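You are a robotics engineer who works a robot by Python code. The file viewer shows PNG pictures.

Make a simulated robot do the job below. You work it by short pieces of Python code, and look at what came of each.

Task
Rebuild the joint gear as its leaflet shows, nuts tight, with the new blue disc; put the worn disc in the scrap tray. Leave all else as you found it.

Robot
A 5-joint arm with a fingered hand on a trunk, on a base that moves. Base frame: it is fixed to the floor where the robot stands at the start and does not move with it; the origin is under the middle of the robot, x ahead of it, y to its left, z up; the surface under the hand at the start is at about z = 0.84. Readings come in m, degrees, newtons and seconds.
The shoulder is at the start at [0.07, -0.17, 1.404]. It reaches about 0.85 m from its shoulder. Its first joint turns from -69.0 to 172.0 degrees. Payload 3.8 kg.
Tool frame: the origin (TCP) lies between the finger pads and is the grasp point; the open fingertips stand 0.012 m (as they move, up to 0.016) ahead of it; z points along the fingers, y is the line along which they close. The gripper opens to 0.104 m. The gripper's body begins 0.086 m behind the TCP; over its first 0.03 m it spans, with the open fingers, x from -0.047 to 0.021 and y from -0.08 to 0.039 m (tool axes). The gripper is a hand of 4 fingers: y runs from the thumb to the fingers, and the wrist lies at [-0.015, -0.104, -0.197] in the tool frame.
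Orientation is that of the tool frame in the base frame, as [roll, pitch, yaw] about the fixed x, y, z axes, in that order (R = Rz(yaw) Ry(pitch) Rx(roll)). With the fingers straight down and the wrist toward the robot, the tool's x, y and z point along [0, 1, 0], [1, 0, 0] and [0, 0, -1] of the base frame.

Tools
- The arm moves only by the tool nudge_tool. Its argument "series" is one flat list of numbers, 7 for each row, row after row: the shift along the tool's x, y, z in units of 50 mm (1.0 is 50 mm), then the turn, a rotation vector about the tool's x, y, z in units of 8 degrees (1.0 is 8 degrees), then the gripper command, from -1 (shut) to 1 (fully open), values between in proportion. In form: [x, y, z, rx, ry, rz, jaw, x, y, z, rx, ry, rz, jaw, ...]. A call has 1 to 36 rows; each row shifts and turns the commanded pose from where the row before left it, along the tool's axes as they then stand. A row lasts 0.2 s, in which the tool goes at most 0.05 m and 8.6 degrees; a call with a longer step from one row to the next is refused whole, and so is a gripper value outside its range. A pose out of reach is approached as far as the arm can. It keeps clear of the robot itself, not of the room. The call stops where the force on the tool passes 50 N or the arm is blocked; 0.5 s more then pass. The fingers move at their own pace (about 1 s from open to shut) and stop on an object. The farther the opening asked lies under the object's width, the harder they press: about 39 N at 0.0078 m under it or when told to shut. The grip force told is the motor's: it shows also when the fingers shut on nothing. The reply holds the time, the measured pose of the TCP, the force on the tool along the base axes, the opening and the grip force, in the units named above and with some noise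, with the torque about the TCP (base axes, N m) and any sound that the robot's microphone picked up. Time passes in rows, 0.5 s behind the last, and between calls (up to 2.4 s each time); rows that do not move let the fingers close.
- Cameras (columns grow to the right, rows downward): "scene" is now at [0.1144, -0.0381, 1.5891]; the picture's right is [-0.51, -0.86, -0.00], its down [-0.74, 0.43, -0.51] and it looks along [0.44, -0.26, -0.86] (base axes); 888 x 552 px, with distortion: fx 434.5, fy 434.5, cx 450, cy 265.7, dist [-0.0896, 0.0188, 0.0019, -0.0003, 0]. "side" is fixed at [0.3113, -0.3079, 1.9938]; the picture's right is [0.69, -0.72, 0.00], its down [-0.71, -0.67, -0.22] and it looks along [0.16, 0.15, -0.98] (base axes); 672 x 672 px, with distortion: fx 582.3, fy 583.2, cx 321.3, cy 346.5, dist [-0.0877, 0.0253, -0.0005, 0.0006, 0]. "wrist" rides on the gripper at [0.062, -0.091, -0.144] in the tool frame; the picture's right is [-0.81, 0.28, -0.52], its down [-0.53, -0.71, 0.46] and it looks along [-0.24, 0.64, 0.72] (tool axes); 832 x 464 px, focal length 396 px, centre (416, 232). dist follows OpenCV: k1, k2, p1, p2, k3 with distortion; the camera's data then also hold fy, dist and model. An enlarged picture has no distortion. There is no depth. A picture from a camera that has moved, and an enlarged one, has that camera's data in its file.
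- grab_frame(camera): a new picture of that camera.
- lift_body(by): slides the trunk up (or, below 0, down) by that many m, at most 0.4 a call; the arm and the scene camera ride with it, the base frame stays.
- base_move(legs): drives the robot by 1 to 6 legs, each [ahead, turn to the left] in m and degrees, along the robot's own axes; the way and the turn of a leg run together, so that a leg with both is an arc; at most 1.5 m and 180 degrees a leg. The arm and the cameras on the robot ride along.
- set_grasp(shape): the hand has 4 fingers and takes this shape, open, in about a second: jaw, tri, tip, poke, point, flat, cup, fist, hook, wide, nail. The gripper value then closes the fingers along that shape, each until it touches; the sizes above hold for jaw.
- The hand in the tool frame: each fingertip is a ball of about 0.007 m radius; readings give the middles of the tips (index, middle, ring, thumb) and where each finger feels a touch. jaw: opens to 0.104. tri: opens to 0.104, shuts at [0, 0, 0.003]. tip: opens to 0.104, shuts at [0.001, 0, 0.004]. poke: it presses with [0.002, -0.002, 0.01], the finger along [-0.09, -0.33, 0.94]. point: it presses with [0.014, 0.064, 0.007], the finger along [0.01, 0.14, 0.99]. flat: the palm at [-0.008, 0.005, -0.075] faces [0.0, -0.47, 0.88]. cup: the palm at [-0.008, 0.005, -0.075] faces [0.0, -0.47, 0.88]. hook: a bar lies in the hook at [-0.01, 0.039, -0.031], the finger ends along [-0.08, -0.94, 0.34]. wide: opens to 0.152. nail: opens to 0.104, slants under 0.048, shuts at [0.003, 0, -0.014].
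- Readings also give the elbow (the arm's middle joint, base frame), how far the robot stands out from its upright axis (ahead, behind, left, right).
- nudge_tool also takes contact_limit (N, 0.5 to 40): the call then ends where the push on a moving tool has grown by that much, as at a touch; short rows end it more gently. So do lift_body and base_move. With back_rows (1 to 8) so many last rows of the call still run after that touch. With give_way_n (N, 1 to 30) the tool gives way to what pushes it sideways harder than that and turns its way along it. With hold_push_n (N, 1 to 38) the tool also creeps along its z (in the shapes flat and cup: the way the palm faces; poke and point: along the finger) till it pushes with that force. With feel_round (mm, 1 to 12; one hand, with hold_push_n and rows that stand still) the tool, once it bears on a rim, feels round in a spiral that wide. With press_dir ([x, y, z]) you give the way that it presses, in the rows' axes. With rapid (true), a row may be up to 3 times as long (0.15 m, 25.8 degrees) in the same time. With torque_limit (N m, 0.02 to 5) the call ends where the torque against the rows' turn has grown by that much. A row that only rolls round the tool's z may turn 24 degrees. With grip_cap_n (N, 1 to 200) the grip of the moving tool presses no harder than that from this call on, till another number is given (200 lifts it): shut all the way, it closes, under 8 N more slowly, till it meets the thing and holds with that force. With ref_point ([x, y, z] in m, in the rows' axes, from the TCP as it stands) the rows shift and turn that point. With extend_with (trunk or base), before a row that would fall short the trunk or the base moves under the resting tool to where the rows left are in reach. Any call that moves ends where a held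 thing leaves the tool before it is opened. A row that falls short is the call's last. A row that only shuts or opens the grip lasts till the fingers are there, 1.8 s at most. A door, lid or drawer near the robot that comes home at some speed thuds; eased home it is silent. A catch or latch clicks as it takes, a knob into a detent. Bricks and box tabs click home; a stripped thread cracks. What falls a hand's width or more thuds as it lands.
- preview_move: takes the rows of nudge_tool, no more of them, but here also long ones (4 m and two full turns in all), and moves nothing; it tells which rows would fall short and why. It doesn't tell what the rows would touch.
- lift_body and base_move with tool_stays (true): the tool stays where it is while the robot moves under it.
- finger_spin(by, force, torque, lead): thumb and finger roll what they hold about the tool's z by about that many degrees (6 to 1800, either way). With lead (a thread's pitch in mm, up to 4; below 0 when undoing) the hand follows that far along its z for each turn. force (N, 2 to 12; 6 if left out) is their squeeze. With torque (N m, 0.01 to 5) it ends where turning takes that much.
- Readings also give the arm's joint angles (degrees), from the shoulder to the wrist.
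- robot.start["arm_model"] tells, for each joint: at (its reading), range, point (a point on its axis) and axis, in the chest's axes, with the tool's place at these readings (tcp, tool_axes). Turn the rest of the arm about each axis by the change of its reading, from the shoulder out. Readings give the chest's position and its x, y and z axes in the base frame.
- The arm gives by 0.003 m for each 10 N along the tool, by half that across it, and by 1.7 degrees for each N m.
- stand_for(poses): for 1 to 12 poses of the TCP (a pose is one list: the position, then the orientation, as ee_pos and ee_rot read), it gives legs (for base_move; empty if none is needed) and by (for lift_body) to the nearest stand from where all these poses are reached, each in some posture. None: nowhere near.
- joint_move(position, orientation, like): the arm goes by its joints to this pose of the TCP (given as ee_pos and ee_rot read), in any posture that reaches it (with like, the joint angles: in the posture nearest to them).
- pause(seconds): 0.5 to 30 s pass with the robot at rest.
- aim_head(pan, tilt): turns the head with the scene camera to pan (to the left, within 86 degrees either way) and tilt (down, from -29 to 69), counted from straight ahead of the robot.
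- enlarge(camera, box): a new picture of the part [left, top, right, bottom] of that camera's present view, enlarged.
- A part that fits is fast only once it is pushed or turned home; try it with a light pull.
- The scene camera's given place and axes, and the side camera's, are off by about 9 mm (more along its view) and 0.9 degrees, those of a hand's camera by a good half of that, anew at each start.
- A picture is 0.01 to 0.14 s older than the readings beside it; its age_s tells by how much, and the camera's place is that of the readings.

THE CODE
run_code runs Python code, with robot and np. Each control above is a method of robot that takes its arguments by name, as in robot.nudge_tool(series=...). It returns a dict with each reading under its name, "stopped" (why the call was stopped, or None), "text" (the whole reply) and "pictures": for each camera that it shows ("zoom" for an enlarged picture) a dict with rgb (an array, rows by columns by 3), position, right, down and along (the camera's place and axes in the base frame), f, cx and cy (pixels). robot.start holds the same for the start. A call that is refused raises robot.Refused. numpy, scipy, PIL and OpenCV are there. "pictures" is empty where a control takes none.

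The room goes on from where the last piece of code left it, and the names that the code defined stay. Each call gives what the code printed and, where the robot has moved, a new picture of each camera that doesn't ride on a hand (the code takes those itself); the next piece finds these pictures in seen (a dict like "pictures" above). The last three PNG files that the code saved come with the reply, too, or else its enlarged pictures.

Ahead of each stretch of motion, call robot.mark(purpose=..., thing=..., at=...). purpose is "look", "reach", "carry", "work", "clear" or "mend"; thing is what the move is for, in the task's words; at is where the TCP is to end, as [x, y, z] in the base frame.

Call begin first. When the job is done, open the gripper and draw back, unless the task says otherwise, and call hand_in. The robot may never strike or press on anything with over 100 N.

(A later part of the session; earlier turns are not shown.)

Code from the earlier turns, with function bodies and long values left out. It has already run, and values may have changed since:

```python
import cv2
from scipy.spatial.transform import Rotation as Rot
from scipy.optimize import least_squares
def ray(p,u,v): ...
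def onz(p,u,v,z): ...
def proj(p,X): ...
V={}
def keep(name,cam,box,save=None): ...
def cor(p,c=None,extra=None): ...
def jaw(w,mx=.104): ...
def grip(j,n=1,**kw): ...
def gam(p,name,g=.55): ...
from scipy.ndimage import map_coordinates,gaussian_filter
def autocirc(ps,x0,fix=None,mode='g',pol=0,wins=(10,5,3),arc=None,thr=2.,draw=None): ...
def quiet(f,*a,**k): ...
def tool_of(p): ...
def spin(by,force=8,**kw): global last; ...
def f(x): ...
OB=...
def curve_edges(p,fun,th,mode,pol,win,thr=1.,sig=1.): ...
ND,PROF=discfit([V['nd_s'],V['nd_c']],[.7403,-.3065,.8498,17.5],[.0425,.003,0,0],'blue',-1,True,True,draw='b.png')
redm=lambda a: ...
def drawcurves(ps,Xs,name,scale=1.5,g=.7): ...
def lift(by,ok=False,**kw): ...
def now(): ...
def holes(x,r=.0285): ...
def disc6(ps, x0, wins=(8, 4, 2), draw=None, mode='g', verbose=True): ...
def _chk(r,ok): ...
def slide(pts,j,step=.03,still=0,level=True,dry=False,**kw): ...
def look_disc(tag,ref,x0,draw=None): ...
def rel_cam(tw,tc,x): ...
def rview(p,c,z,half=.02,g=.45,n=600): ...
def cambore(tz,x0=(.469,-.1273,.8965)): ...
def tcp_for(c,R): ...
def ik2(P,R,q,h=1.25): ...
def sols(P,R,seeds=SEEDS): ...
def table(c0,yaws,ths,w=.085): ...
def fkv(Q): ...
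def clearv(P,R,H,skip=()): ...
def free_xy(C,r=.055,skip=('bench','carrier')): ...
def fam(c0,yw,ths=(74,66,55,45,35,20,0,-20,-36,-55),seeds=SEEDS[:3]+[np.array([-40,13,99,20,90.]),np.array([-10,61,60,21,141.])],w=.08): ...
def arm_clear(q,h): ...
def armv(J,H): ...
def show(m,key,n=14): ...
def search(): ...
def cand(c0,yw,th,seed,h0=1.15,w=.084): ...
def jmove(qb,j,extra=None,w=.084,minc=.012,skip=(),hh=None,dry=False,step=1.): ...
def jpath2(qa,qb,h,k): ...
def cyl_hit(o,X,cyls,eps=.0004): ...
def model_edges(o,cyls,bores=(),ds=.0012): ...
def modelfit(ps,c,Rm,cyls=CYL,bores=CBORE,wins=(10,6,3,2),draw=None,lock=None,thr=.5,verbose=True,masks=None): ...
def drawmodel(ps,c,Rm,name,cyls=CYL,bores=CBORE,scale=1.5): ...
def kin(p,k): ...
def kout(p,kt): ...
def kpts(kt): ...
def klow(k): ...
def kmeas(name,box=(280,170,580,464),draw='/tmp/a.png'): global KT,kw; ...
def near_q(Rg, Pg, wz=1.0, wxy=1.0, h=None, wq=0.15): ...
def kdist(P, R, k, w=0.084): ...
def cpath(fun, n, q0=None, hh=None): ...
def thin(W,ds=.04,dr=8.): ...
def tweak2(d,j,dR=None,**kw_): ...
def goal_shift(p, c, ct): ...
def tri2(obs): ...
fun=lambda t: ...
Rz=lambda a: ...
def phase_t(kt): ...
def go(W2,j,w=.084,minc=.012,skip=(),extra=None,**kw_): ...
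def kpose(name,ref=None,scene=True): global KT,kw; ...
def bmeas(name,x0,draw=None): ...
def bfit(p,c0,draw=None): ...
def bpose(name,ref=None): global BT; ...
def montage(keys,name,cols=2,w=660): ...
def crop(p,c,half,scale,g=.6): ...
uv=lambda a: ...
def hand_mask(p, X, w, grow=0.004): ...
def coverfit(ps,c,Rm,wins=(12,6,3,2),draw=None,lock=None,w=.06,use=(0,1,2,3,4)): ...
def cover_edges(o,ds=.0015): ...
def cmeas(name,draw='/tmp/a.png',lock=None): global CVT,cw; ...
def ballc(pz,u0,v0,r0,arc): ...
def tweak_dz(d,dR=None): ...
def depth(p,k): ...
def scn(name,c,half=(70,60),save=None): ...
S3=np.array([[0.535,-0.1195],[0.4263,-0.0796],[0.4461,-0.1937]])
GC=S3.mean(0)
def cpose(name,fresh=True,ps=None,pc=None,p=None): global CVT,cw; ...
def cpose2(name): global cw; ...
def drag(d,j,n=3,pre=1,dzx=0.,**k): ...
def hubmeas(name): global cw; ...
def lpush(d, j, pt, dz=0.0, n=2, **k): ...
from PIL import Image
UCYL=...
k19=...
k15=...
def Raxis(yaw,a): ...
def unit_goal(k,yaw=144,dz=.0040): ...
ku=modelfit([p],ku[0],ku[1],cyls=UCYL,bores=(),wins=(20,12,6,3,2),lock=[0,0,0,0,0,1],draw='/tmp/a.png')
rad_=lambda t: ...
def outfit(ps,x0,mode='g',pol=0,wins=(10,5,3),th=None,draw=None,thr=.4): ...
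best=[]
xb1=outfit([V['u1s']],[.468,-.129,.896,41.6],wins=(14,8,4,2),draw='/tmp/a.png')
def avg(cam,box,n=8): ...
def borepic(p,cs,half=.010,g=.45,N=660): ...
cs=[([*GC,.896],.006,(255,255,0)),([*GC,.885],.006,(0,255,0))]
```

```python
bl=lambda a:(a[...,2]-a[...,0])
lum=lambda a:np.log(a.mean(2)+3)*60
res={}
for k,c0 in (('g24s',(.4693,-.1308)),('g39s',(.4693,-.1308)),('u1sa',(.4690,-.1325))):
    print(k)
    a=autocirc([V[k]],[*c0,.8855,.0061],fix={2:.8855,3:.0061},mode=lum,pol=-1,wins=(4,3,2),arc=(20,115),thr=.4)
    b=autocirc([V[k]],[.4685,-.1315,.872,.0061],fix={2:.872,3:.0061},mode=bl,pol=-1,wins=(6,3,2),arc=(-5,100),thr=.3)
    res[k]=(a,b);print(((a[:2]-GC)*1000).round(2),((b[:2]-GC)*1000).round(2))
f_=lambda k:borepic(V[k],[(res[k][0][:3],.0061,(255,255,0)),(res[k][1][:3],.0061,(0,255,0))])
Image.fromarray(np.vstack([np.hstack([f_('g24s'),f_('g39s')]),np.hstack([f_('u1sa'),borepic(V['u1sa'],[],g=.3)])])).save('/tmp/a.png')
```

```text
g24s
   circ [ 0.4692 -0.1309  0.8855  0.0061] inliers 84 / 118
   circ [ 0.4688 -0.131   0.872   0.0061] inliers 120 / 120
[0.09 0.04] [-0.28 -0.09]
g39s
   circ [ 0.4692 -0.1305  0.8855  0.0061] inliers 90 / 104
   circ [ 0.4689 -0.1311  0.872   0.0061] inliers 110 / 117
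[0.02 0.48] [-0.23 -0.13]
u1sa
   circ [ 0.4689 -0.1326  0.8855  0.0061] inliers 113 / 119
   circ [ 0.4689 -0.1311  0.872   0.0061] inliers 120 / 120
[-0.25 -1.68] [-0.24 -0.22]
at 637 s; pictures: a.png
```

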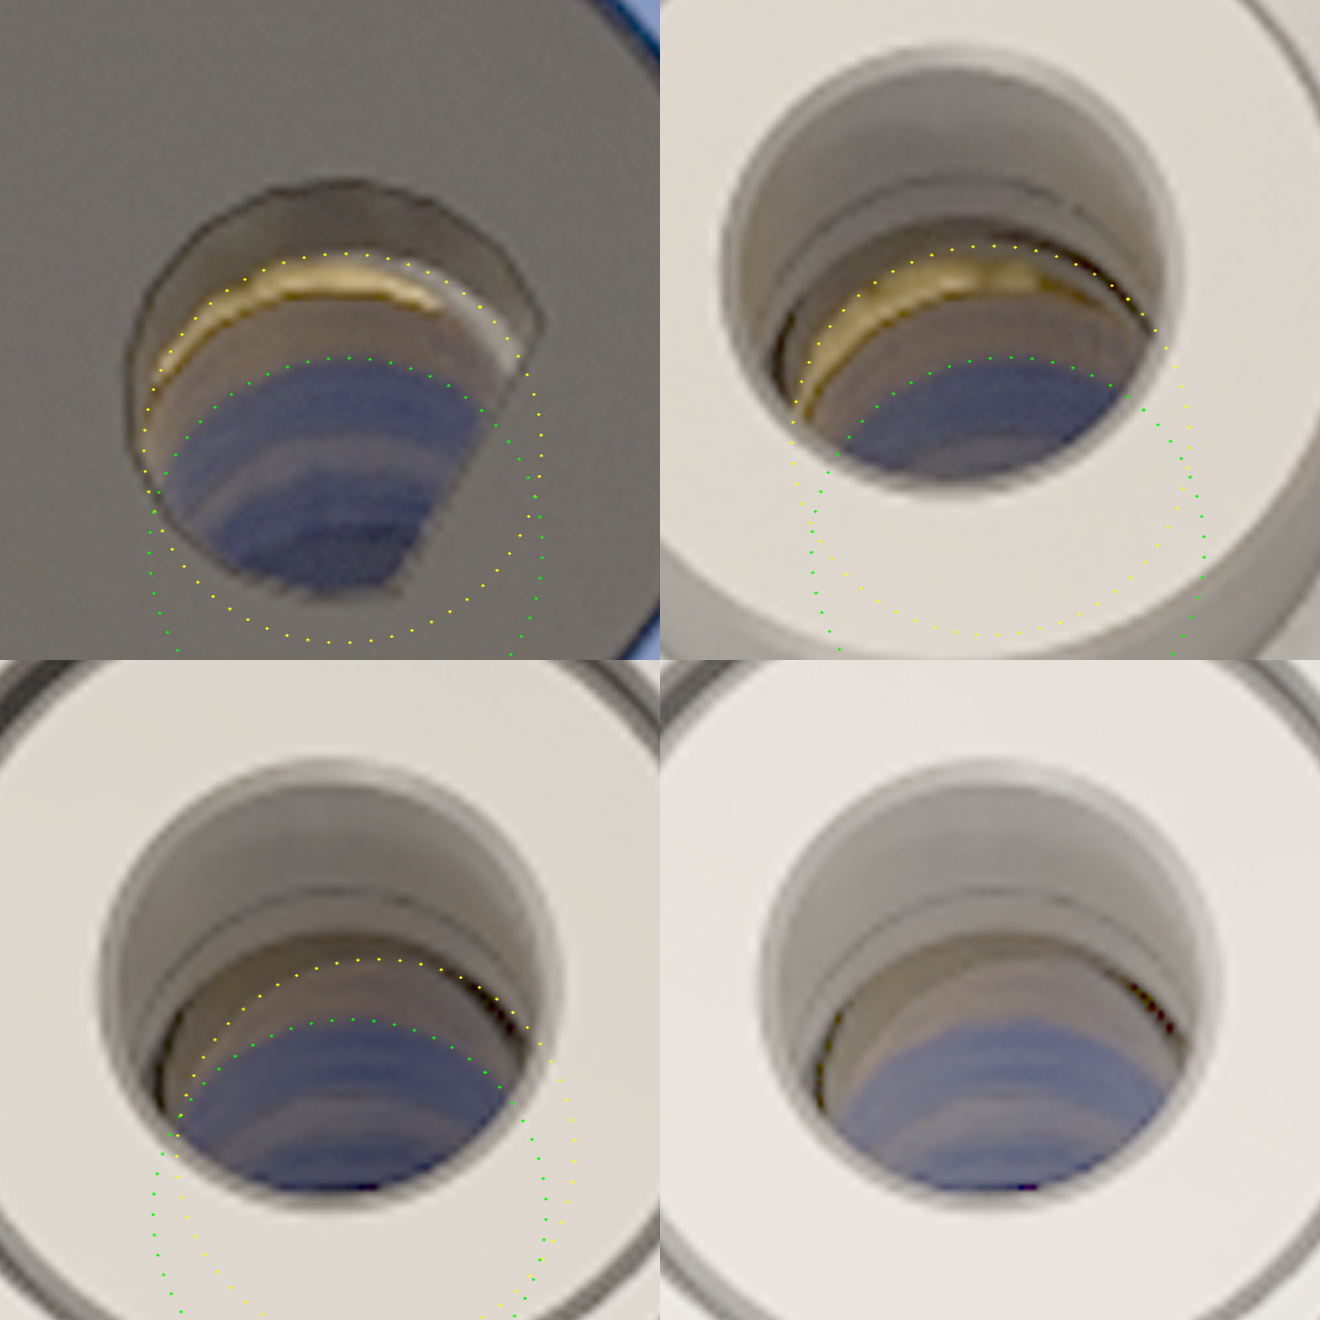

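```python
xc=autocirc([V['u1sa']],[.467,-.133,.9183,.012],fix={2:.9183},wins=(8,4,2));print(((xc[:2]-GC)*1000).round(2))
xc2=autocirc([V['u1sa']],[*xc[:2],.9183,.0070],fix={2:.9183},wins=(5,3,2));print(((xc2[:2]-GC)*1000).round(2))
xbr=autocirc([V['u1sa']],[*xc[:2],.917,.0152],fix={2:.917},mode=redm,pol=1,wins=(6,3,2));print(((xbr[:2]-GC)*1000).round(2))
ct=np.array([-.0003,-.0008,-.0038])
print(goal_shift(V['u1w'],ku[0],ct)*1000)
gam(keep('u1wz','wrist',(360,260,440,340)),'/tmp/a.png',.4)
```

```text
circ [ 0.4665 -0.1332  0.9183  0.0125] inliers 71 / 88
[-2.65 -2.25]
   circ [ 0.4668 -0.133   0.9183  0.0066] inliers 80 / 96
[-2.3  -2.11]
   circ [ 0.4672 -0.1327  0.917   0.0151] inliers 120 / 120
[-1.98 -1.72]
[  0.1004   2.337  -48.953 ]
at 637 s; pictures: a.png
```

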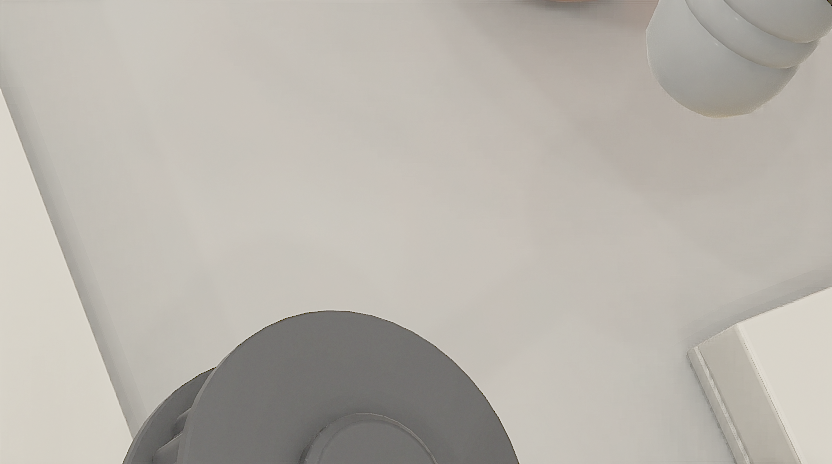

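```python
dz=tweak2([.0001,.0023],jaw(.050))
lift(-.0490-dz)
p=keep('u2w','wrist',(300,210,540,400));ku=modelfit([p],ku[0],ku[1],cyls=UCYL,bores=(),wins=(20,12,6,3,2),lock=[0,0,0,0,0,1],draw='/tmp/a.png')
print(goal_shift(p,ku[0],ct)*1000)
```

```text
tweak2 dz mm -1.25
clock: 637.7 | ee_pos: [0.4477, -0.4536, 0.9808] | ee_rot: [177.6, 1.7, 144.0] | wrist_force: [0.3, 0.4, 0.1] | moment: [-0.03, 0.0, 0.01] | finger_gap: 0.0481 | grasp_force: 0.1 | fingertips: [[0.0003, 0.0305, 0.0038], [-0.0086, -0.0038, -0.0461], [-0.0243, -0.0068, -0.055], [-0.0001, -0.0322, 0.0029]] | joint angles: [-57.4, 71.7, 0.0, 54.7, 0.0, 49.7, 51.1] | joints allow a turn about the tool's z of: [0.0, 0.0] | chest position: [0.0006, -0.0002, 1.4687]
clock: 638.9 | ee_pos: [0.4474, -0.4534, 0.9327] | ee_rot: [177.7, 1.6, 144.0] | wrist_force: [0.5, -0.4, -0.4] | moment: [-0.02, -0.02, -0.04] | finger_gap: 0.0498 | grasp_force: 0.0 | fingertips: [[-0.0002, 0.0321, 0.0033], [-0.0086, -0.0038, -0.0461], [-0.0243, -0.0068, -0.055], [-0.0002, -0.0331, 0.0034]] | joint angles: [-57.4, 71.8, 0.0, 54.6, 0.0, 49.9, 51.2] | chest position: [-0.0002, -0.0011, 1.4215]
   model [ 0.447  -0.4538  0.9342] axis [-0.064 -0.025  0.998] psi 3.9 pin0 az -0.1 inl 160 / 185 tool [ 0.     -0.0011 -0.0022] axis_t [ 0.008 -0.016 -1.   ]
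[-0.362  -0.0537 -1.6629]
at 639 s; pictures: scene, side, a.png
```

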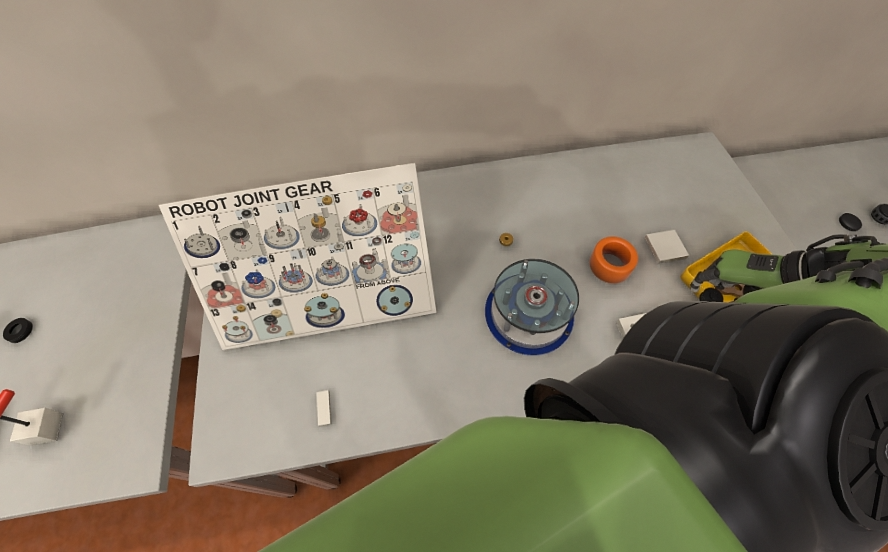

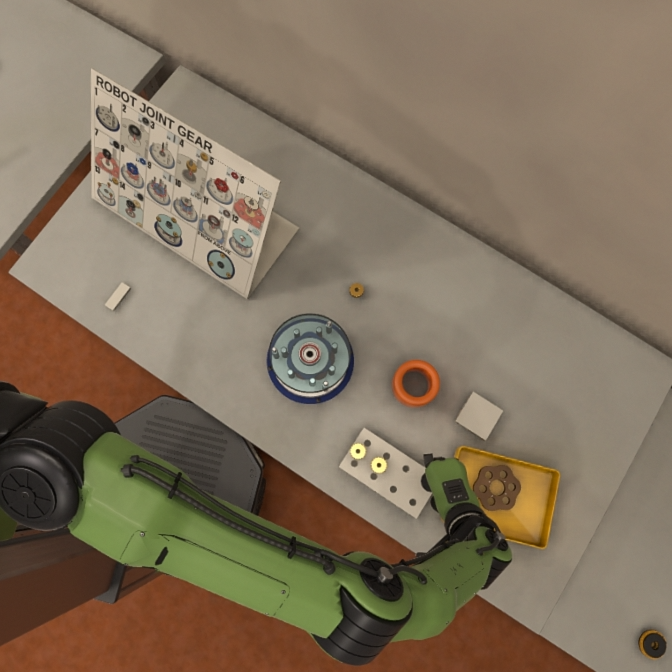

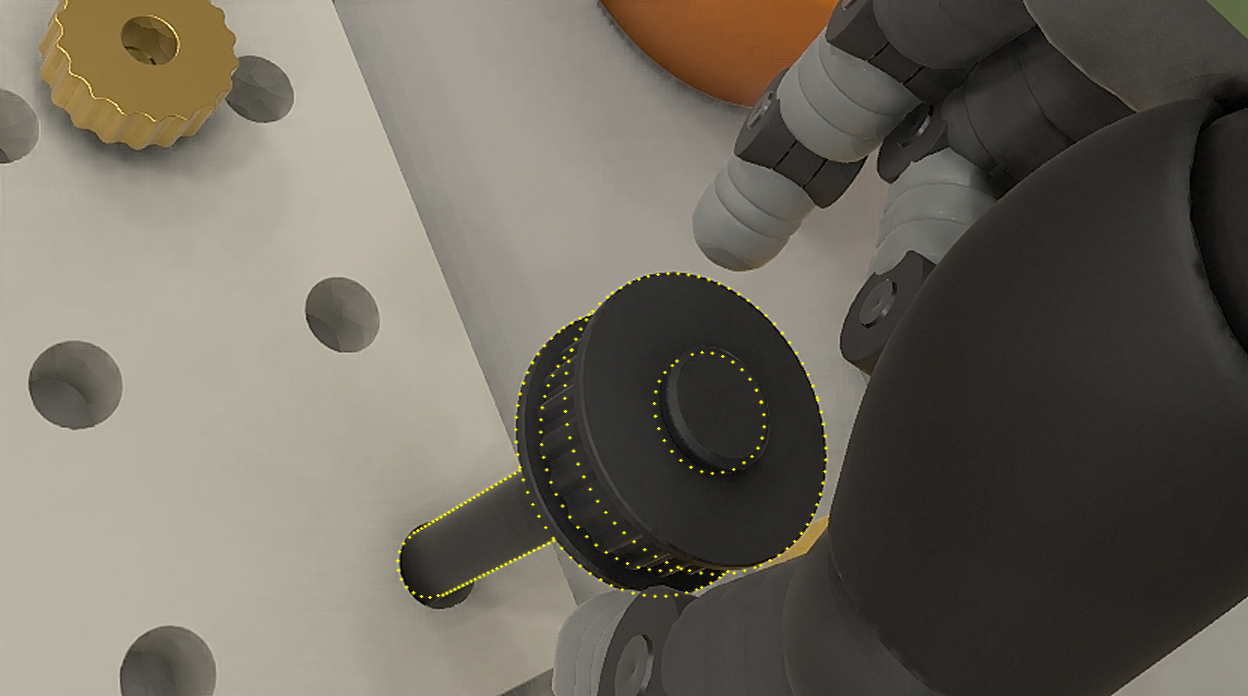

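```python
_me0=model_edges;ZCUT=[-1.]
def model_edges(o,cyls,bores=(),ds=.0012):
    X,T=_me0(o,cyls,bores,ds);m=X[:,2]>ZCUT[0];return X[m],T[m]
def unitfit(ps,k,zcut=-1.,wins=(14,8,4,2),draw=None,lock=(0,0,0,0,0,1)):
    ZCUT[0]=zcut
    try: return modelfit(ps,k[0],k[1],cyls=UCYL,bores=(),wins=wins,lock=list(lock),draw=draw)
    finally: ZCUT[0]=-1.
for kk in ('w19_hub','u1w','u2w'):
    k_=unitfit([V[kk]],ku,-.06,draw='/tmp/a.png')
ku=k_;print(goal_shift(V['u2w'],ku[0],ct)*1000)
```

```text
model [ 0.4459 -0.4551  0.9346] axis [-0.033 -0.013  0.999] psi 2.0 pin0 az -0.0 inl 134 / 143 tool [-0.0002  0.0004 -0.0053] axis_t [-0.019  0.005 -1.   ]
   model [ 0.447  -0.455   0.9349] axis [-0.045 -0.022  0.999] psi 2.8 pin0 az -0.0 inl 119 / 123 tool [ 0.0025 -0.001   0.0451] axis_t [-0.007  0.001 -1.   ]
   model [ 0.4469 -0.4538  0.9346] axis [-0.041 -0.02   0.999] psi 2.6 pin0 az -0.0 inl 129 / 136 tool [ 0.     -0.0012 -0.0025] axis_t [-0.007  0.002 -1.   ]
[-0.408  -0.0927 -1.3227]
at 639 s; pictures: a.png
```

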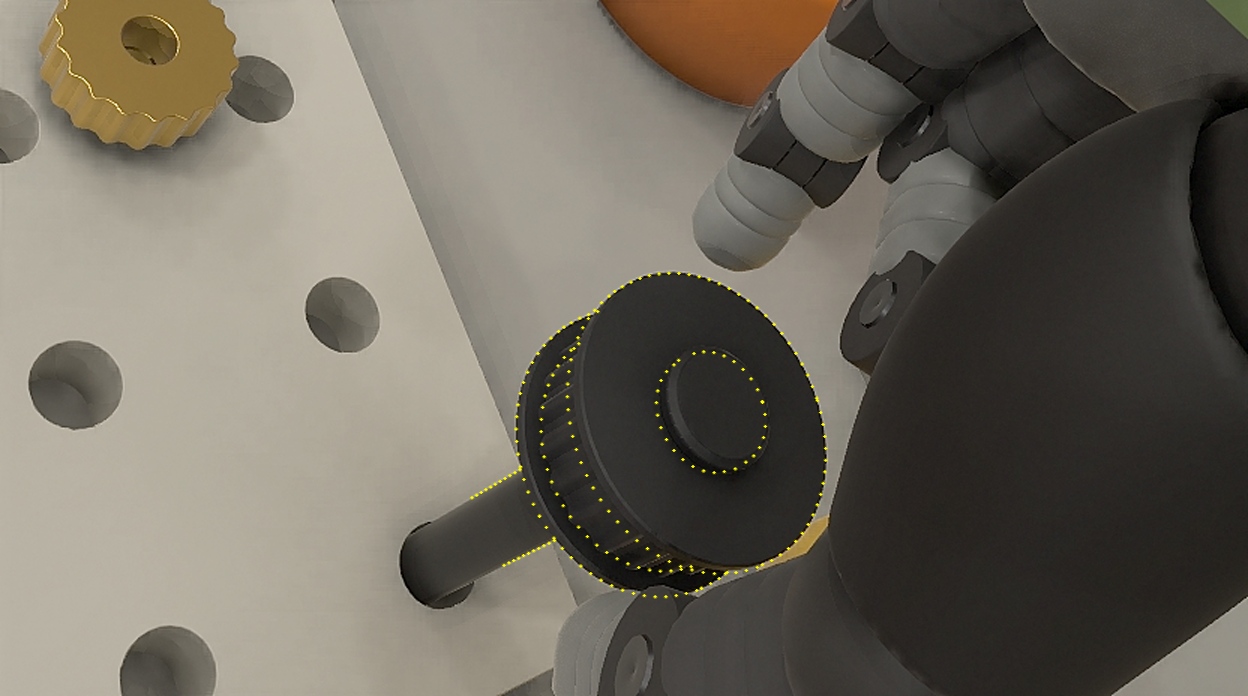

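```python
def teeth(p,k,r=.0163,az=None,name=None):
    q=cor(p);o=np.array(q['position'])-k[0];a0=np.degrees(np.arctan2(o[1],o[0]))%360
    a=np.arange(a0-75,a0+75,.25);zs=np.linspace(-.0132,-.0015,48)
    Rm=Rot.align_vectors([k[1][:,2]],[[0,0,1.]])[0].as_matrix()
    X=np.stack([r*np.cos(np.radians(a))[None]+0*zs[:,None],r*np.sin(np.radians(a))[None]+0*zs[:,None],zs[:,None]+0*a[None]],-1)[::-1]
    U=proj(q,k[0]+X.reshape(-1,3)@Rm.T);I=np.asarray(p['rgb']).mean(2);im=map_coordinates(I,[U[:,1],U[:,0]],order=1).reshape(X.shape[:2])
    return a,im
def teethpic(L,name):
    rows=[]
    for p,k,off in L:
        a,im=teeth(p,k);a=a-off;g=np.arange(95,275,.25);im=np.array([np.interp(g,a,r_,left=0,right=0) for r_ in im])
        im=np.clip(im/np.percentile(im[im>0],70)*140,0,255).astype(np.uint8);im=cv2.resize(im,(1296,150),interpolation=cv2.INTER_CUBIC);im=np.dstack([im]*3)
        for t in range(100,275,10): x=int((t-95)/180*1296);cv2.line(im,(x,140),(x,150),(255,255,0),1);cv2.putText(im,str(t),(x-12,12),0,.4,(255,255,0))
        rows.append(im)
    Image.fromarray(np.vstack(rows)).save(name)
ks={}
for kk in ('w12_z','w13_hub','w14_hub'):
    P_,R_=tool_of(V[kk]);ks[kk]=unitfit([V[kk]],(P_+[0,0,.004],np.eye(3)),-.0147,wins=(20,12,6,3,2));print(P_)
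ks['w15_sh']=unitfit([V['w15_sh']],k15);ks['w19_hub']=unitfit([V['w19_hub']],k19,-.06);ks['u2w']=ku
teethpic([(V[k],ks[k],20 if k in('w19_hub','u2w') else 0) for k in ks],'/tmp/a.png')
```

```text
model [ 0.4686 -0.1307  0.9444] axis [-0.177  0.005  0.984] psi 10.2 pin0 az 0.3 inl 43 / 83 tool [ 0.0005 -0.0006 -0.0036] axis_t [ 0.093 -0.149 -0.984]
[ 0.4693 -0.1309  0.9408]
   model [ 0.4648 -0.1322  0.944 ] axis [-0.224 -0.097  0.97 ] psi 14.1 pin0 az -0.6 inl 53 / 85 tool [-0.0003 -0.0021 -0.0045] axis_t [ 0.028 -0.241 -0.97 ]
[ 0.4665 -0.1309  0.9395]
   model [ 0.4621 -0.1311  0.9421] axis [-0.065 -0.089  0.994] psi 6.3 pin0 az -0.1 inl 71 / 99 tool [ 0.0019 -0.0048 -0.0102] axis_t [-0.042 -0.101 -0.994]
[ 0.4672 -0.1303  0.932 ]
   model [ 0.4704 -0.1311  1.0569] axis [ 0.084 -0.017  0.996] psi 4.9 pin0 az 0.0 inl 136 / 164 tool [-0.0026  0.0027 -0.0039] axis_t [-0.057  0.061 -0.996]
   model [ 0.4459 -0.4552  0.9346] axis [-0.032 -0.013  0.999] psi 2.0 pin0 az -0.0 inl 135 / 144 tool [-0.0002  0.0004 -0.0053] axis_t [-0.02   0.006 -1.   ]
at 639 s; pictures: a.png
```

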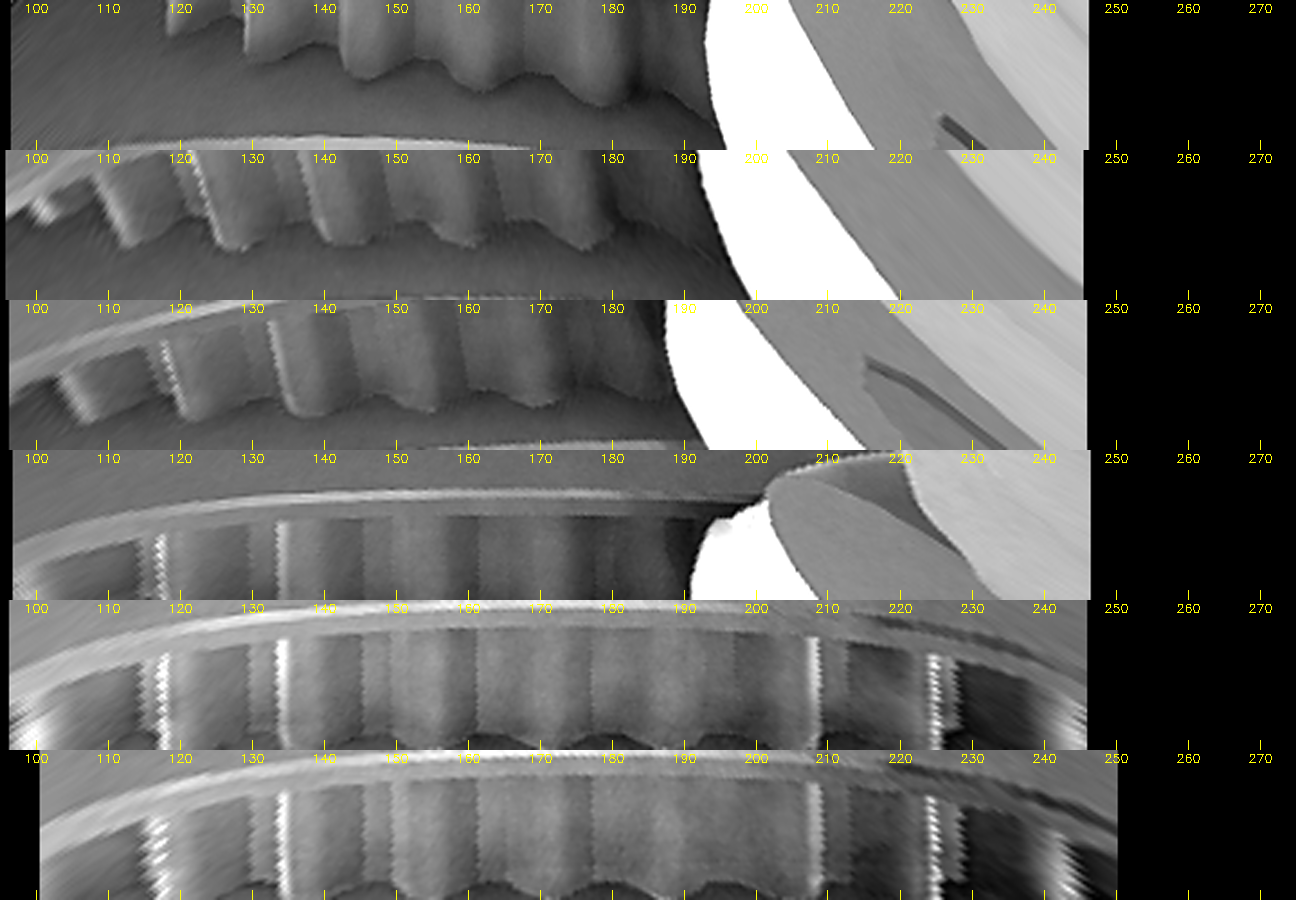

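```python
lift(-.0013)
grip(-1,1,grip_cap_n=7)
p=keep('u3w','wrist',(300,210,540,400));ku=unitfit([p],ku,-.06,draw='/tmp/a.png')
print(last['text'])
```

```text
clock: 639.5 | ee_pos: [0.4473, -0.4523, 0.9316] | ee_rot: [177.8, 1.8, 144.1] | wrist_force: [0.3, -0.2, 0.8] | moment: [0.02, 0.02, -0.04] | finger_gap: 0.0498 | grasp_force: 0.0 | fingertips: [[-0.0002, 0.0321, 0.0033], [-0.0086, -0.0038, -0.0461], [-0.0243, -0.0068, -0.055], [-0.0002, -0.0331, 0.0034]] | joint angles: [-57.4, 71.6, 0.0, 55.0, 0.0, 49.4, 51.0] | chest position: [-0.0, -0.0014, 1.4214]
clock: 640.8 | ee_pos: [0.4476, -0.4526, 0.9313] | ee_rot: [177.8, 1.8, 144.1] | wrist_force: [0.2, 0.8, -1.0] | mean force: [-0.02, 0.29, 0.04] | moment: [0.01, -0.02, 0.0] | finger_gap: 0.03 | grasp_force: 7.5 | fingertips: [[-0.0004, 0.0198, 0.0039], [-0.0086, -0.0034, -0.0488], [-0.0251, -0.0073, -0.0571], [0.0007, -0.0242, 0.0035]] | touch: [[0.0007, 0.0162, 0.001], -, -, [-0.0013, -0.018, 0.0015]] | joint angles: [-57.4, 71.6, 0.0, 55.0, 0.0, 49.4, 51.0] | joints allow a turn about the tool's z of: [0.0, 0.0] | chest position: [0.0003, -0.0016, 1.4214]
   model [ 0.4465 -0.455   0.9341] axis [-0.042 -0.019  0.999] psi 2.6 pin0 az -0.0 inl 94 / 99 tool [-0.0009 -0.0011 -0.0045] axis_t [-0.009  0.001 -1.   ]
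clock: 640.8
ee_pos: [0.4476, -0.4526, 0.9313]
ee_rot: [177.8, 1.8, 144.1]
wrist_force: [0.2, 0.8, -1.0]
mean force: [-0.02, 0.29, 0.04]
moment: [0.01, -0.02, 0.0]
finger_gap: 0.03
grasp_force: 7.5
shape: tip
fingertips: [[-0.0004, 0.0198, 0.0039], [-0.0086, -0.0034, -0.0488], [-0.0251, -0.0073, -0.0571], [0.0007, -0.0242, 0.0035]]
touch: [[0.0007, 0.0162, 0.001], -, -, [-0.0013, -0.018, 0.0015]]
joint angles: [-57.4, 71.6, 0.0, 55.0, 0.0, 49.4, 51.0]
elbow: [0.2395, -0.4279, 1.3413]
joints allow a turn about the tool's z of: [0.0, 0.0]
trunk travel left (down, up): [-0.872, 0.068]
robot x, y, heading: [0.0024, -0.0017, 30.2]
stands out: [0.272, 0.272, 0.309, 0.724]
chest position: [0.0003, -0.0016, 1.4214]
chest axes: [[0.866, 0.5, 0.0], [-0.5, 0.866, 0.0005], [0.0003, -0.0004, 1.0]]
head pan, tilt: [-30.4, 59.1]
at 641 s; pictures: scene, side, a.png
```

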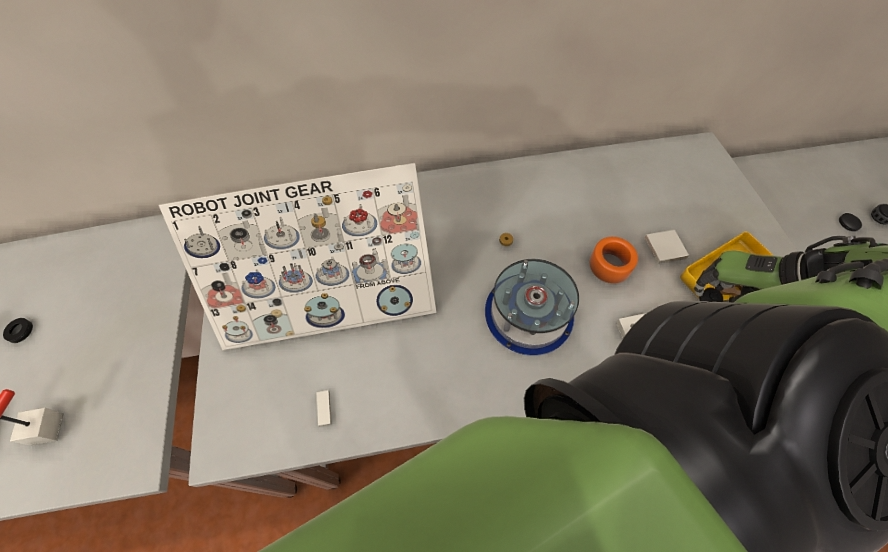

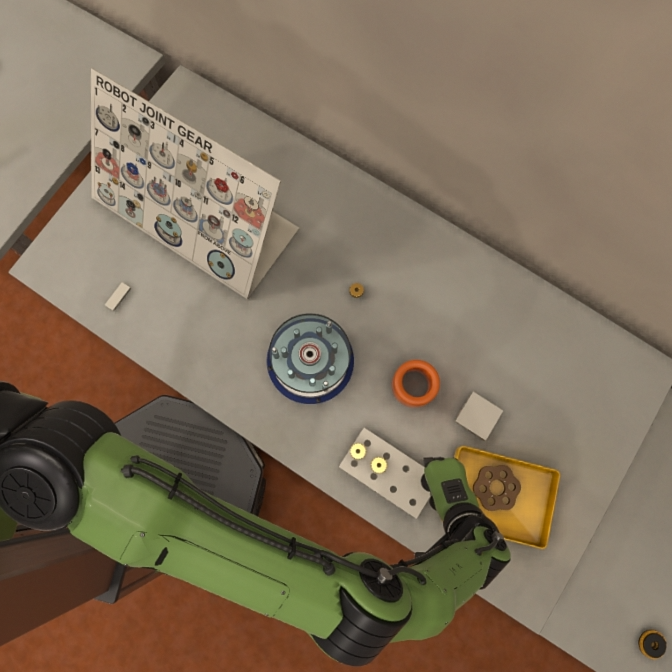

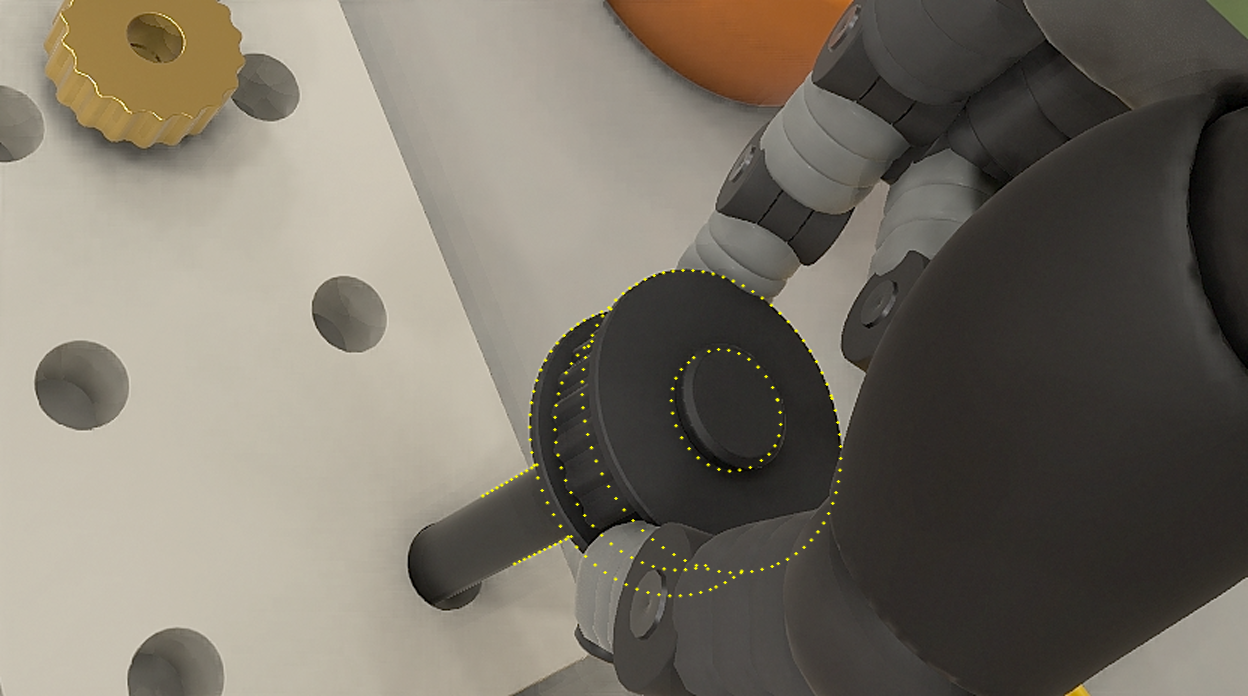

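```python
OB.pop('unit',None)
robot.mark(purpose='carry',thing='pulley with its shaft',at=[float(GC[0]),float(GC[1]),.932])
kt=kin(V['u3w'],ku)
lift(1.481-last['chest position'][2])
p=keep('u4w','wrist',(300,210,540,400));ku=unitfit([p],kout(p,kt),draw='/tmp/a.png');kt=kin(p,ku);print(kt[0],kt[1][:,2])
```

```text
clock: 642.1 | ee_pos: [0.4474, -0.4521, 0.9901] | ee_rot: [177.6, 1.7, 144.2] | wrist_force: [0.8, -0.6, -1.0] | moment: [-0.01, 0.02, 0.0] | finger_gap: 0.029 | grasp_force: 7.2 | fingertips: [[-0.0004, 0.0198, 0.0039], [-0.0085, -0.0029, -0.0586], [-0.0249, -0.0042, -0.0637], [0.0007, -0.0242, 0.0035]] | touch: [[0.0, 0.0166, 0.0014], -, -, [-0.0002, -0.0183, 0.0009]] | joint angles: [-57.4, 71.7, 0.0, 54.8, 0.0, 49.8, 51.1] | chest position: [0.0004, -0.001, 1.4796]
   model [ 0.4476 -0.4543  0.995 ] axis [-0.011 -0.013  1.   ] psi 1.0 pin0 az 0.1 inl 137 / 157 tool [-0.0009 -0.0012 -0.0055] axis_t [-0.026  0.024 -0.999]
[-0.0009 -0.0012 -0.0055] [-0.0264  0.0245 -0.9994]
at 642 s; pictures: scene, side, a.png
```

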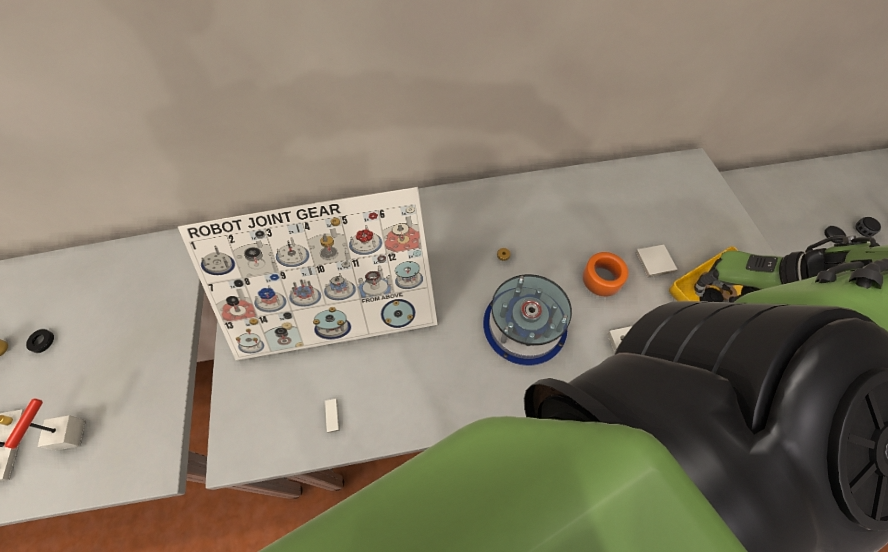

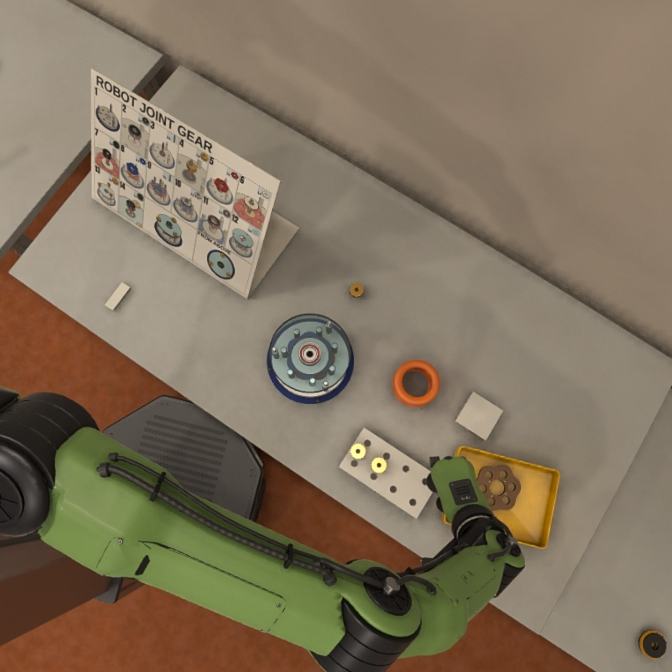

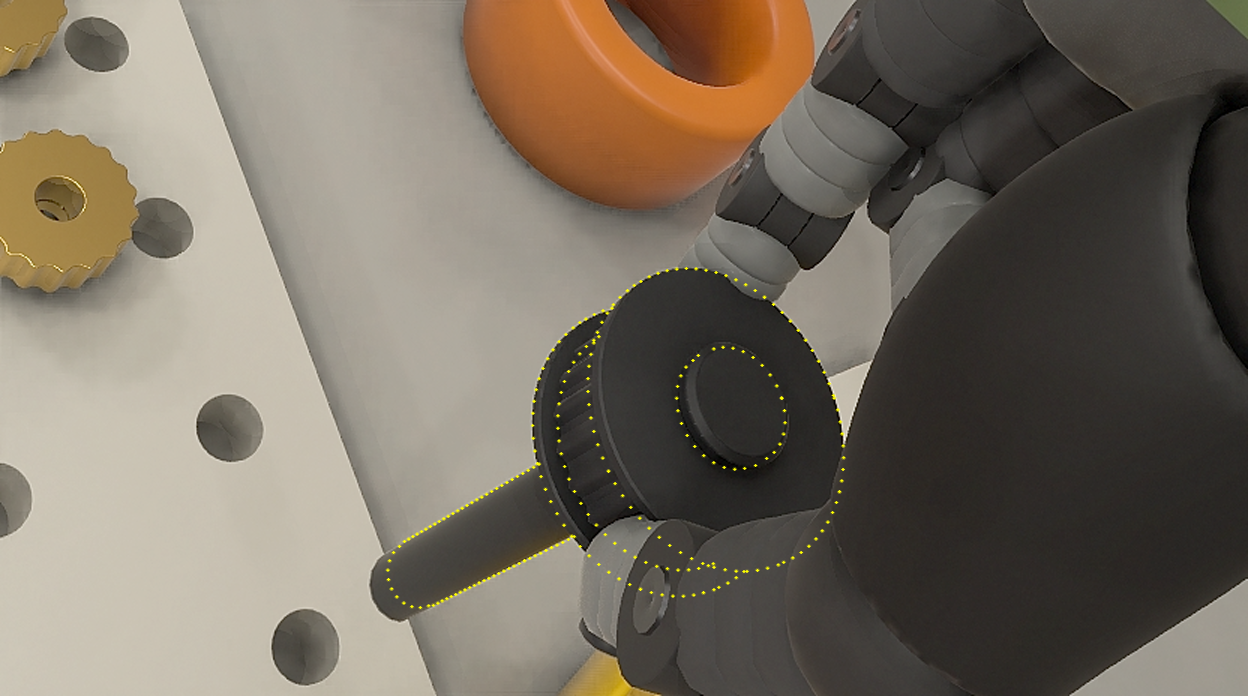

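```python
p=V['u4w'];H0=onz(cor(p),306/1.5,647/1.5,.8604);print(H0)
xh=autocirc([p],[*H0,.0065],fix={2:.8604},wins=(8,4,2))
H1=onz(cor(p),229/1.5,428/1.5,.8604);xh1=autocirc([p],[*H1,.0065],fix={2:.8604},wins=(8,4,2))
for kk in ('u2w','u3w','w19_hub'):
    q=V[kk];x1=autocirc([q],xh1,fix={2:.8604,3:xh1[3]},wins=(14,8,4,2));k_=unitfit([q],ks['u2w'],-.066)
    ax=k_[0]-k_[1][:,2]*(k_[0][2]-.8604)/k_[1][2,2];print(kk,'axis at rack top rel. hole, mm',((ax[:2]-(xh[:2]+x1[:2]-xh1[:2]))*1000).round(2))
k4=unitfit([p],ku,-.078,draw='/tmp/a.png')
a=np.asarray(V['u3w']['rgb']).astype(float).mean(2);b=np.asarray(V['u4w']['rgb']).astype(float).mean(2)
Image.fromarray((255*(np.dstack([a,b,b])/255)**.6).astype(np.uint8)).resize((1248,696)).save('/tmp/b.png')
```

```text
[ 0.4489 -0.4552  0.8604]
   circ [ 0.4488 -0.455   0.8604  0.0068] inliers 120 / 120
   circ [ 0.4412 -0.4118  0.8604  0.0068] inliers 120 / 120
   circ [ 0.44   -0.4108  0.8604  0.0068] inliers 120 / 120
   model [ 0.447  -0.4538  0.9346] axis [-0.042 -0.02   0.999] psi 2.7 pin0 az -0.0 inl 138 / 146 tool [ 0.     -0.0012 -0.0025] axis_t [-0.006  0.001 -1.   ]
u2w axis at rack top rel. hole, mm [2.5  1.62]
   circ [ 0.4389 -0.4125  0.8604  0.0068] inliers 120 / 120
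   model [ 0.4466 -0.455   0.934 ] axis [-0.043 -0.019  0.999] psi 2.7 pin0 az -0.0 inl 103 / 109 tool [-0.0009 -0.001  -0.0044] axis_t [-0.007  0.    -1.   ]
u3w axis at rack top rel. hole, mm [3.26 2.12]
   circ [ 0.439  -0.4121  0.8604  0.0068] inliers 120 / 120
   model [ 0.4459 -0.4551  0.9346] axis [-0.033 -0.013  0.999] psi 2.0 pin0 az -0.0 inl 145 / 154 tool [-0.0002  0.0004 -0.0053] axis_t [-0.019  0.005 -1.   ]
w19_hub axis at rack top rel. hole, mm [1.75 1.13]
   model [ 0.448  -0.4541  0.9943] axis [-0.029 -0.016  0.999] psi 1.9 pin0 az 0.1 inl 121 / 135 tool [-0.0011 -0.0008 -0.0048] axis_t [-0.014  0.012 -1.   ]
at 642 s; pictures: a.png, b.png
```

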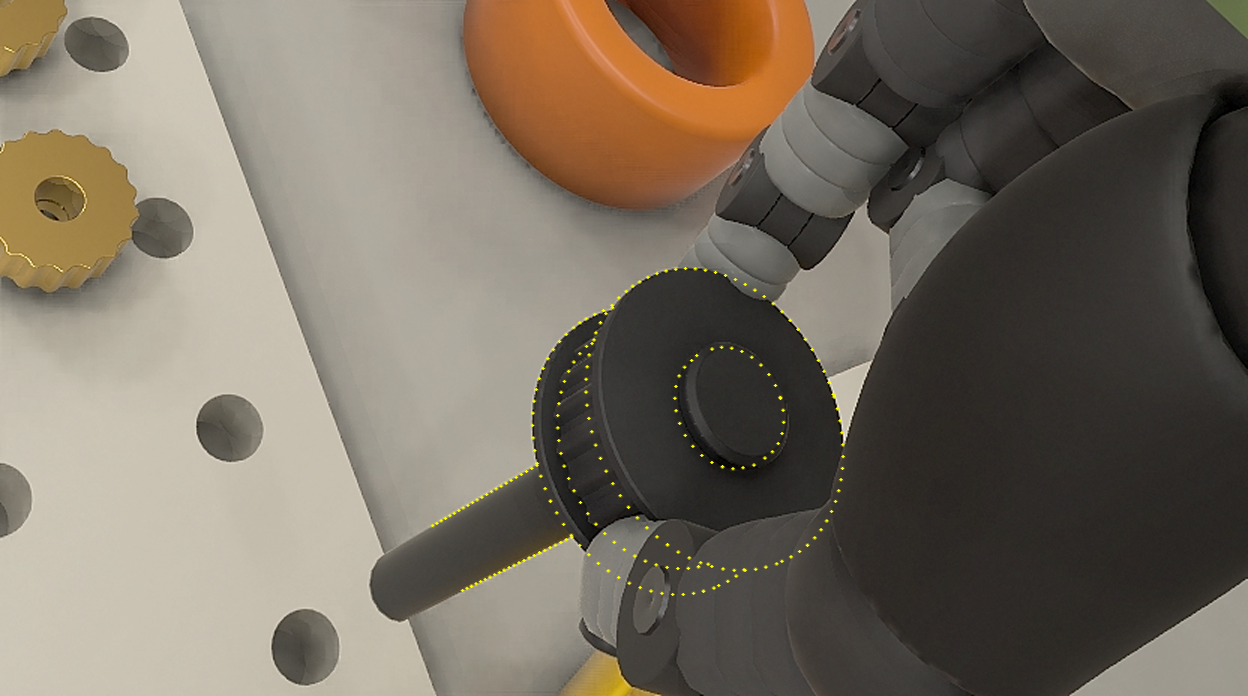

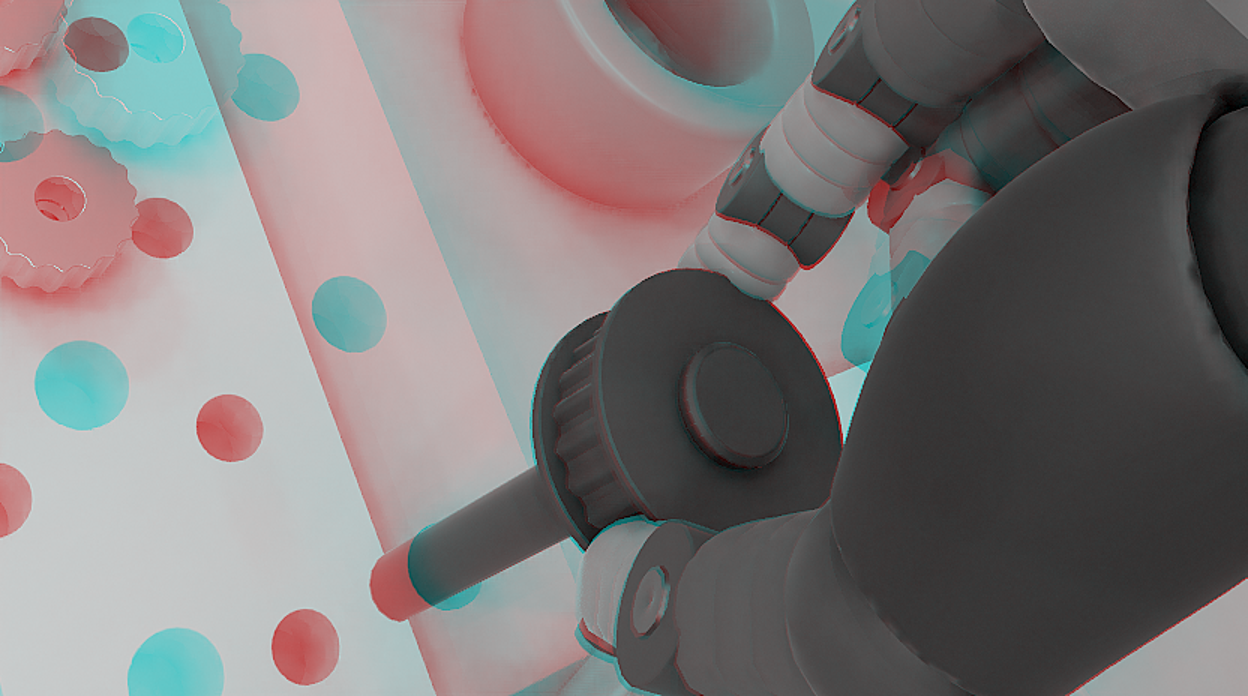

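```python
UD=dict(Rf=.0189,t1=.0012,zl=.0132,t2=.0012,rs=.006,L=.0858,d=.0041,rn=.0074,hn=.004)   # L: flange top to the upper edge of the end chamfer
def uedges(o,D,phi,zcut):
    # o: camera in unit frame; returns list of (kind,param)
    a0=np.degrees(np.arctan2(o[1],o[0]));E=[]
    for t in np.arange(-180,180,4.):
        c=np.cos(np.radians(t))
        if c<-.05: E.append(('tf',a0+t))
        if c>.35: E.append(('tn',a0+t));E.append(('tb',a0+t));E.append(('ln',a0+t))
        if c>.2: E.append(('lb',a0+t))
    for z in np.arange(-.034,max(zcut,-D['L']+.001),-.0012): E+=[('s+',z),('s-',z)]
    if zcut<-.2:
        for t in np.arange(-70,55,6.): E.append(('e',a0+t))
    return E
def upts(E,o,D,phi):
    X=[];T=[];S=[];a0=np.arctan2(o[1],o[0]);al=np.arccos(D['rs']/np.hypot(o[0],o[1]));hf=np.arccos(D['d']/D['rs']);ph=np.radians(phi)
    def sil(sg):
        a=a0+sg*al;dd=(a-ph+np.pi)%(2*np.pi)-np.pi
        return a if abs(dd)>hf else ph+np.sign(dd)*hf
    for k,v in E:
        if k[0]=='s':
            sg=1 if k[1]=='+' else -1;a=sil(sg);X.append([D['rs']*np.cos(a),D['rs']*np.sin(a),v]);T.append([0,0,1]);S.append([np.cos(a0+sg*al),np.sin(a0+sg*al),0])
        else:
            t=np.radians(v);r=D['rs'] if k=='e' else D['Rf'];z={'tf':0,'tn':0,'tb':-D['t1'],'ln':-D['zl'],'lb':-D['zl']-D['t2'],'e':-D['L']}[k]
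            if k=='e':
                c=np.cos(t-ph)
                if c*r>D['d']: r=D['d']/c
            X.append([r*np.cos(t),r*np.sin(t),z]);T.append([-np.sin(t),np.cos(t),0]);S.append([np.cos(t),np.sin(t),0])
    return np.array(X),np.array(T),np.array(S)
UPOL={'tf':1,'tn':1,'tb':-1,'ln':1,'lb':1,'s+':1,'s-':1,'e':1}
def uobs(p,k,D,phi,w,zcut=-1.,kinds=None,held=True):
    q=cor(p);c,Rm=k;o=(np.array(q['position'])-c)@Rm;E=[e for e in uedges(o,D,phi,zcut) if kinds is None or e[0] in kinds];X,T,S=upts(E,o,D,phi);Xw=c+X@Rm.T
    U=proj(q,Xw);Tt=proj(q,Xw+1e-4*T@Rm.T)-U;N=np.c_[Tt[:,1],-Tt[:,0]];N/=np.linalg.norm(N,axis=1)[:,None];N*=np.sign(((proj(q,Xw+1e-4*S@Rm.T)-U)*N).sum(1))[:,None]
    A=np.asarray(p['rgb']).astype(float).mean(2);I=gaussian_filter(A,.8);s=np.arange(-w,w+.01,.125);pp=U[:,None,:]+s[None,:,None]*N[:,None,:]
    ins=(pp.min((1,2))>1)&(pp[...,0].max(1)<I.shape[1]-2)&(pp[...,1].max(1)<I.shape[0]-2);pr=map_coordinates(I,[pp[...,1],pp[...,0]],order=3,mode='nearest')
    g=np.gradient(pr,.125,axis=1)*np.array([UPOL[e[0]] for e in E])[:,None];i=(g*np.exp(-.5*(s/(1.2*w))**2)).argmax(1);gm=g[np.arange(len(E)),i]
    strong=np.array([e[0] in('tf','lb','s+','s-','e') for e in E]);m=ins&(i>0)&(i<len(s)-1)&np.where(strong,gm>5,(gm>.8)&(pr.max(1)<95))
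    if held: m&=~hand_mask(p,Xw,.03)
    return q,[e for e,x in zip(E,m) if x],N[m],pp[np.arange(len(E)),i][m],np.where(strong,1.,.5)[m]
def ures(ob,k,D,phi):
    q,E,N,U,wt=ob;c,Rm=k;o=(np.array(q['position'])-c)@Rm;X,_,_=upts(E,o,D,phi);return ((proj(q,c+X@Rm.T)-U)*N).sum(1)*wt
def udraw(p,k,D,phi,zcut=-1.,ob=None,scale=1.5,g=.55):
    q=cor(p);c,Rm=k;o=(np.array(q['position'])-c)@Rm;X,_,_=upts(uedges(o,D,phi,zcut) if ob is None else ob[1],o,D,phi)
    im=cv2.resize((255*(np.asarray(p['rgb'])/255.)**g).astype(np.uint8),None,fx=scale,fy=scale,interpolation=cv2.INTER_CUBIC)
    for u in proj(q,c+X@Rm.T): cv2.circle(im,tuple(int(round(((a+.5)*scale-.5)*16)) for a in u),12,(255,255,0),-1,cv2.LINE_AA,4)
    return im
def KK(y): return np.array(y[:3]),Rot.from_rotvec([-y[4],y[3],0]).as_matrix()
V['u4z']=avg('wrist',(355,275,475,400),4);gam(V['u4z'],'/tmp/a.png',.5)
V['u4t']=avg('wrist',(400,270,480,340),6);gam(V['u4t'],'/tmp/b.png',.4)
```

```text
at 642 s; pictures: a.png, b.png
```

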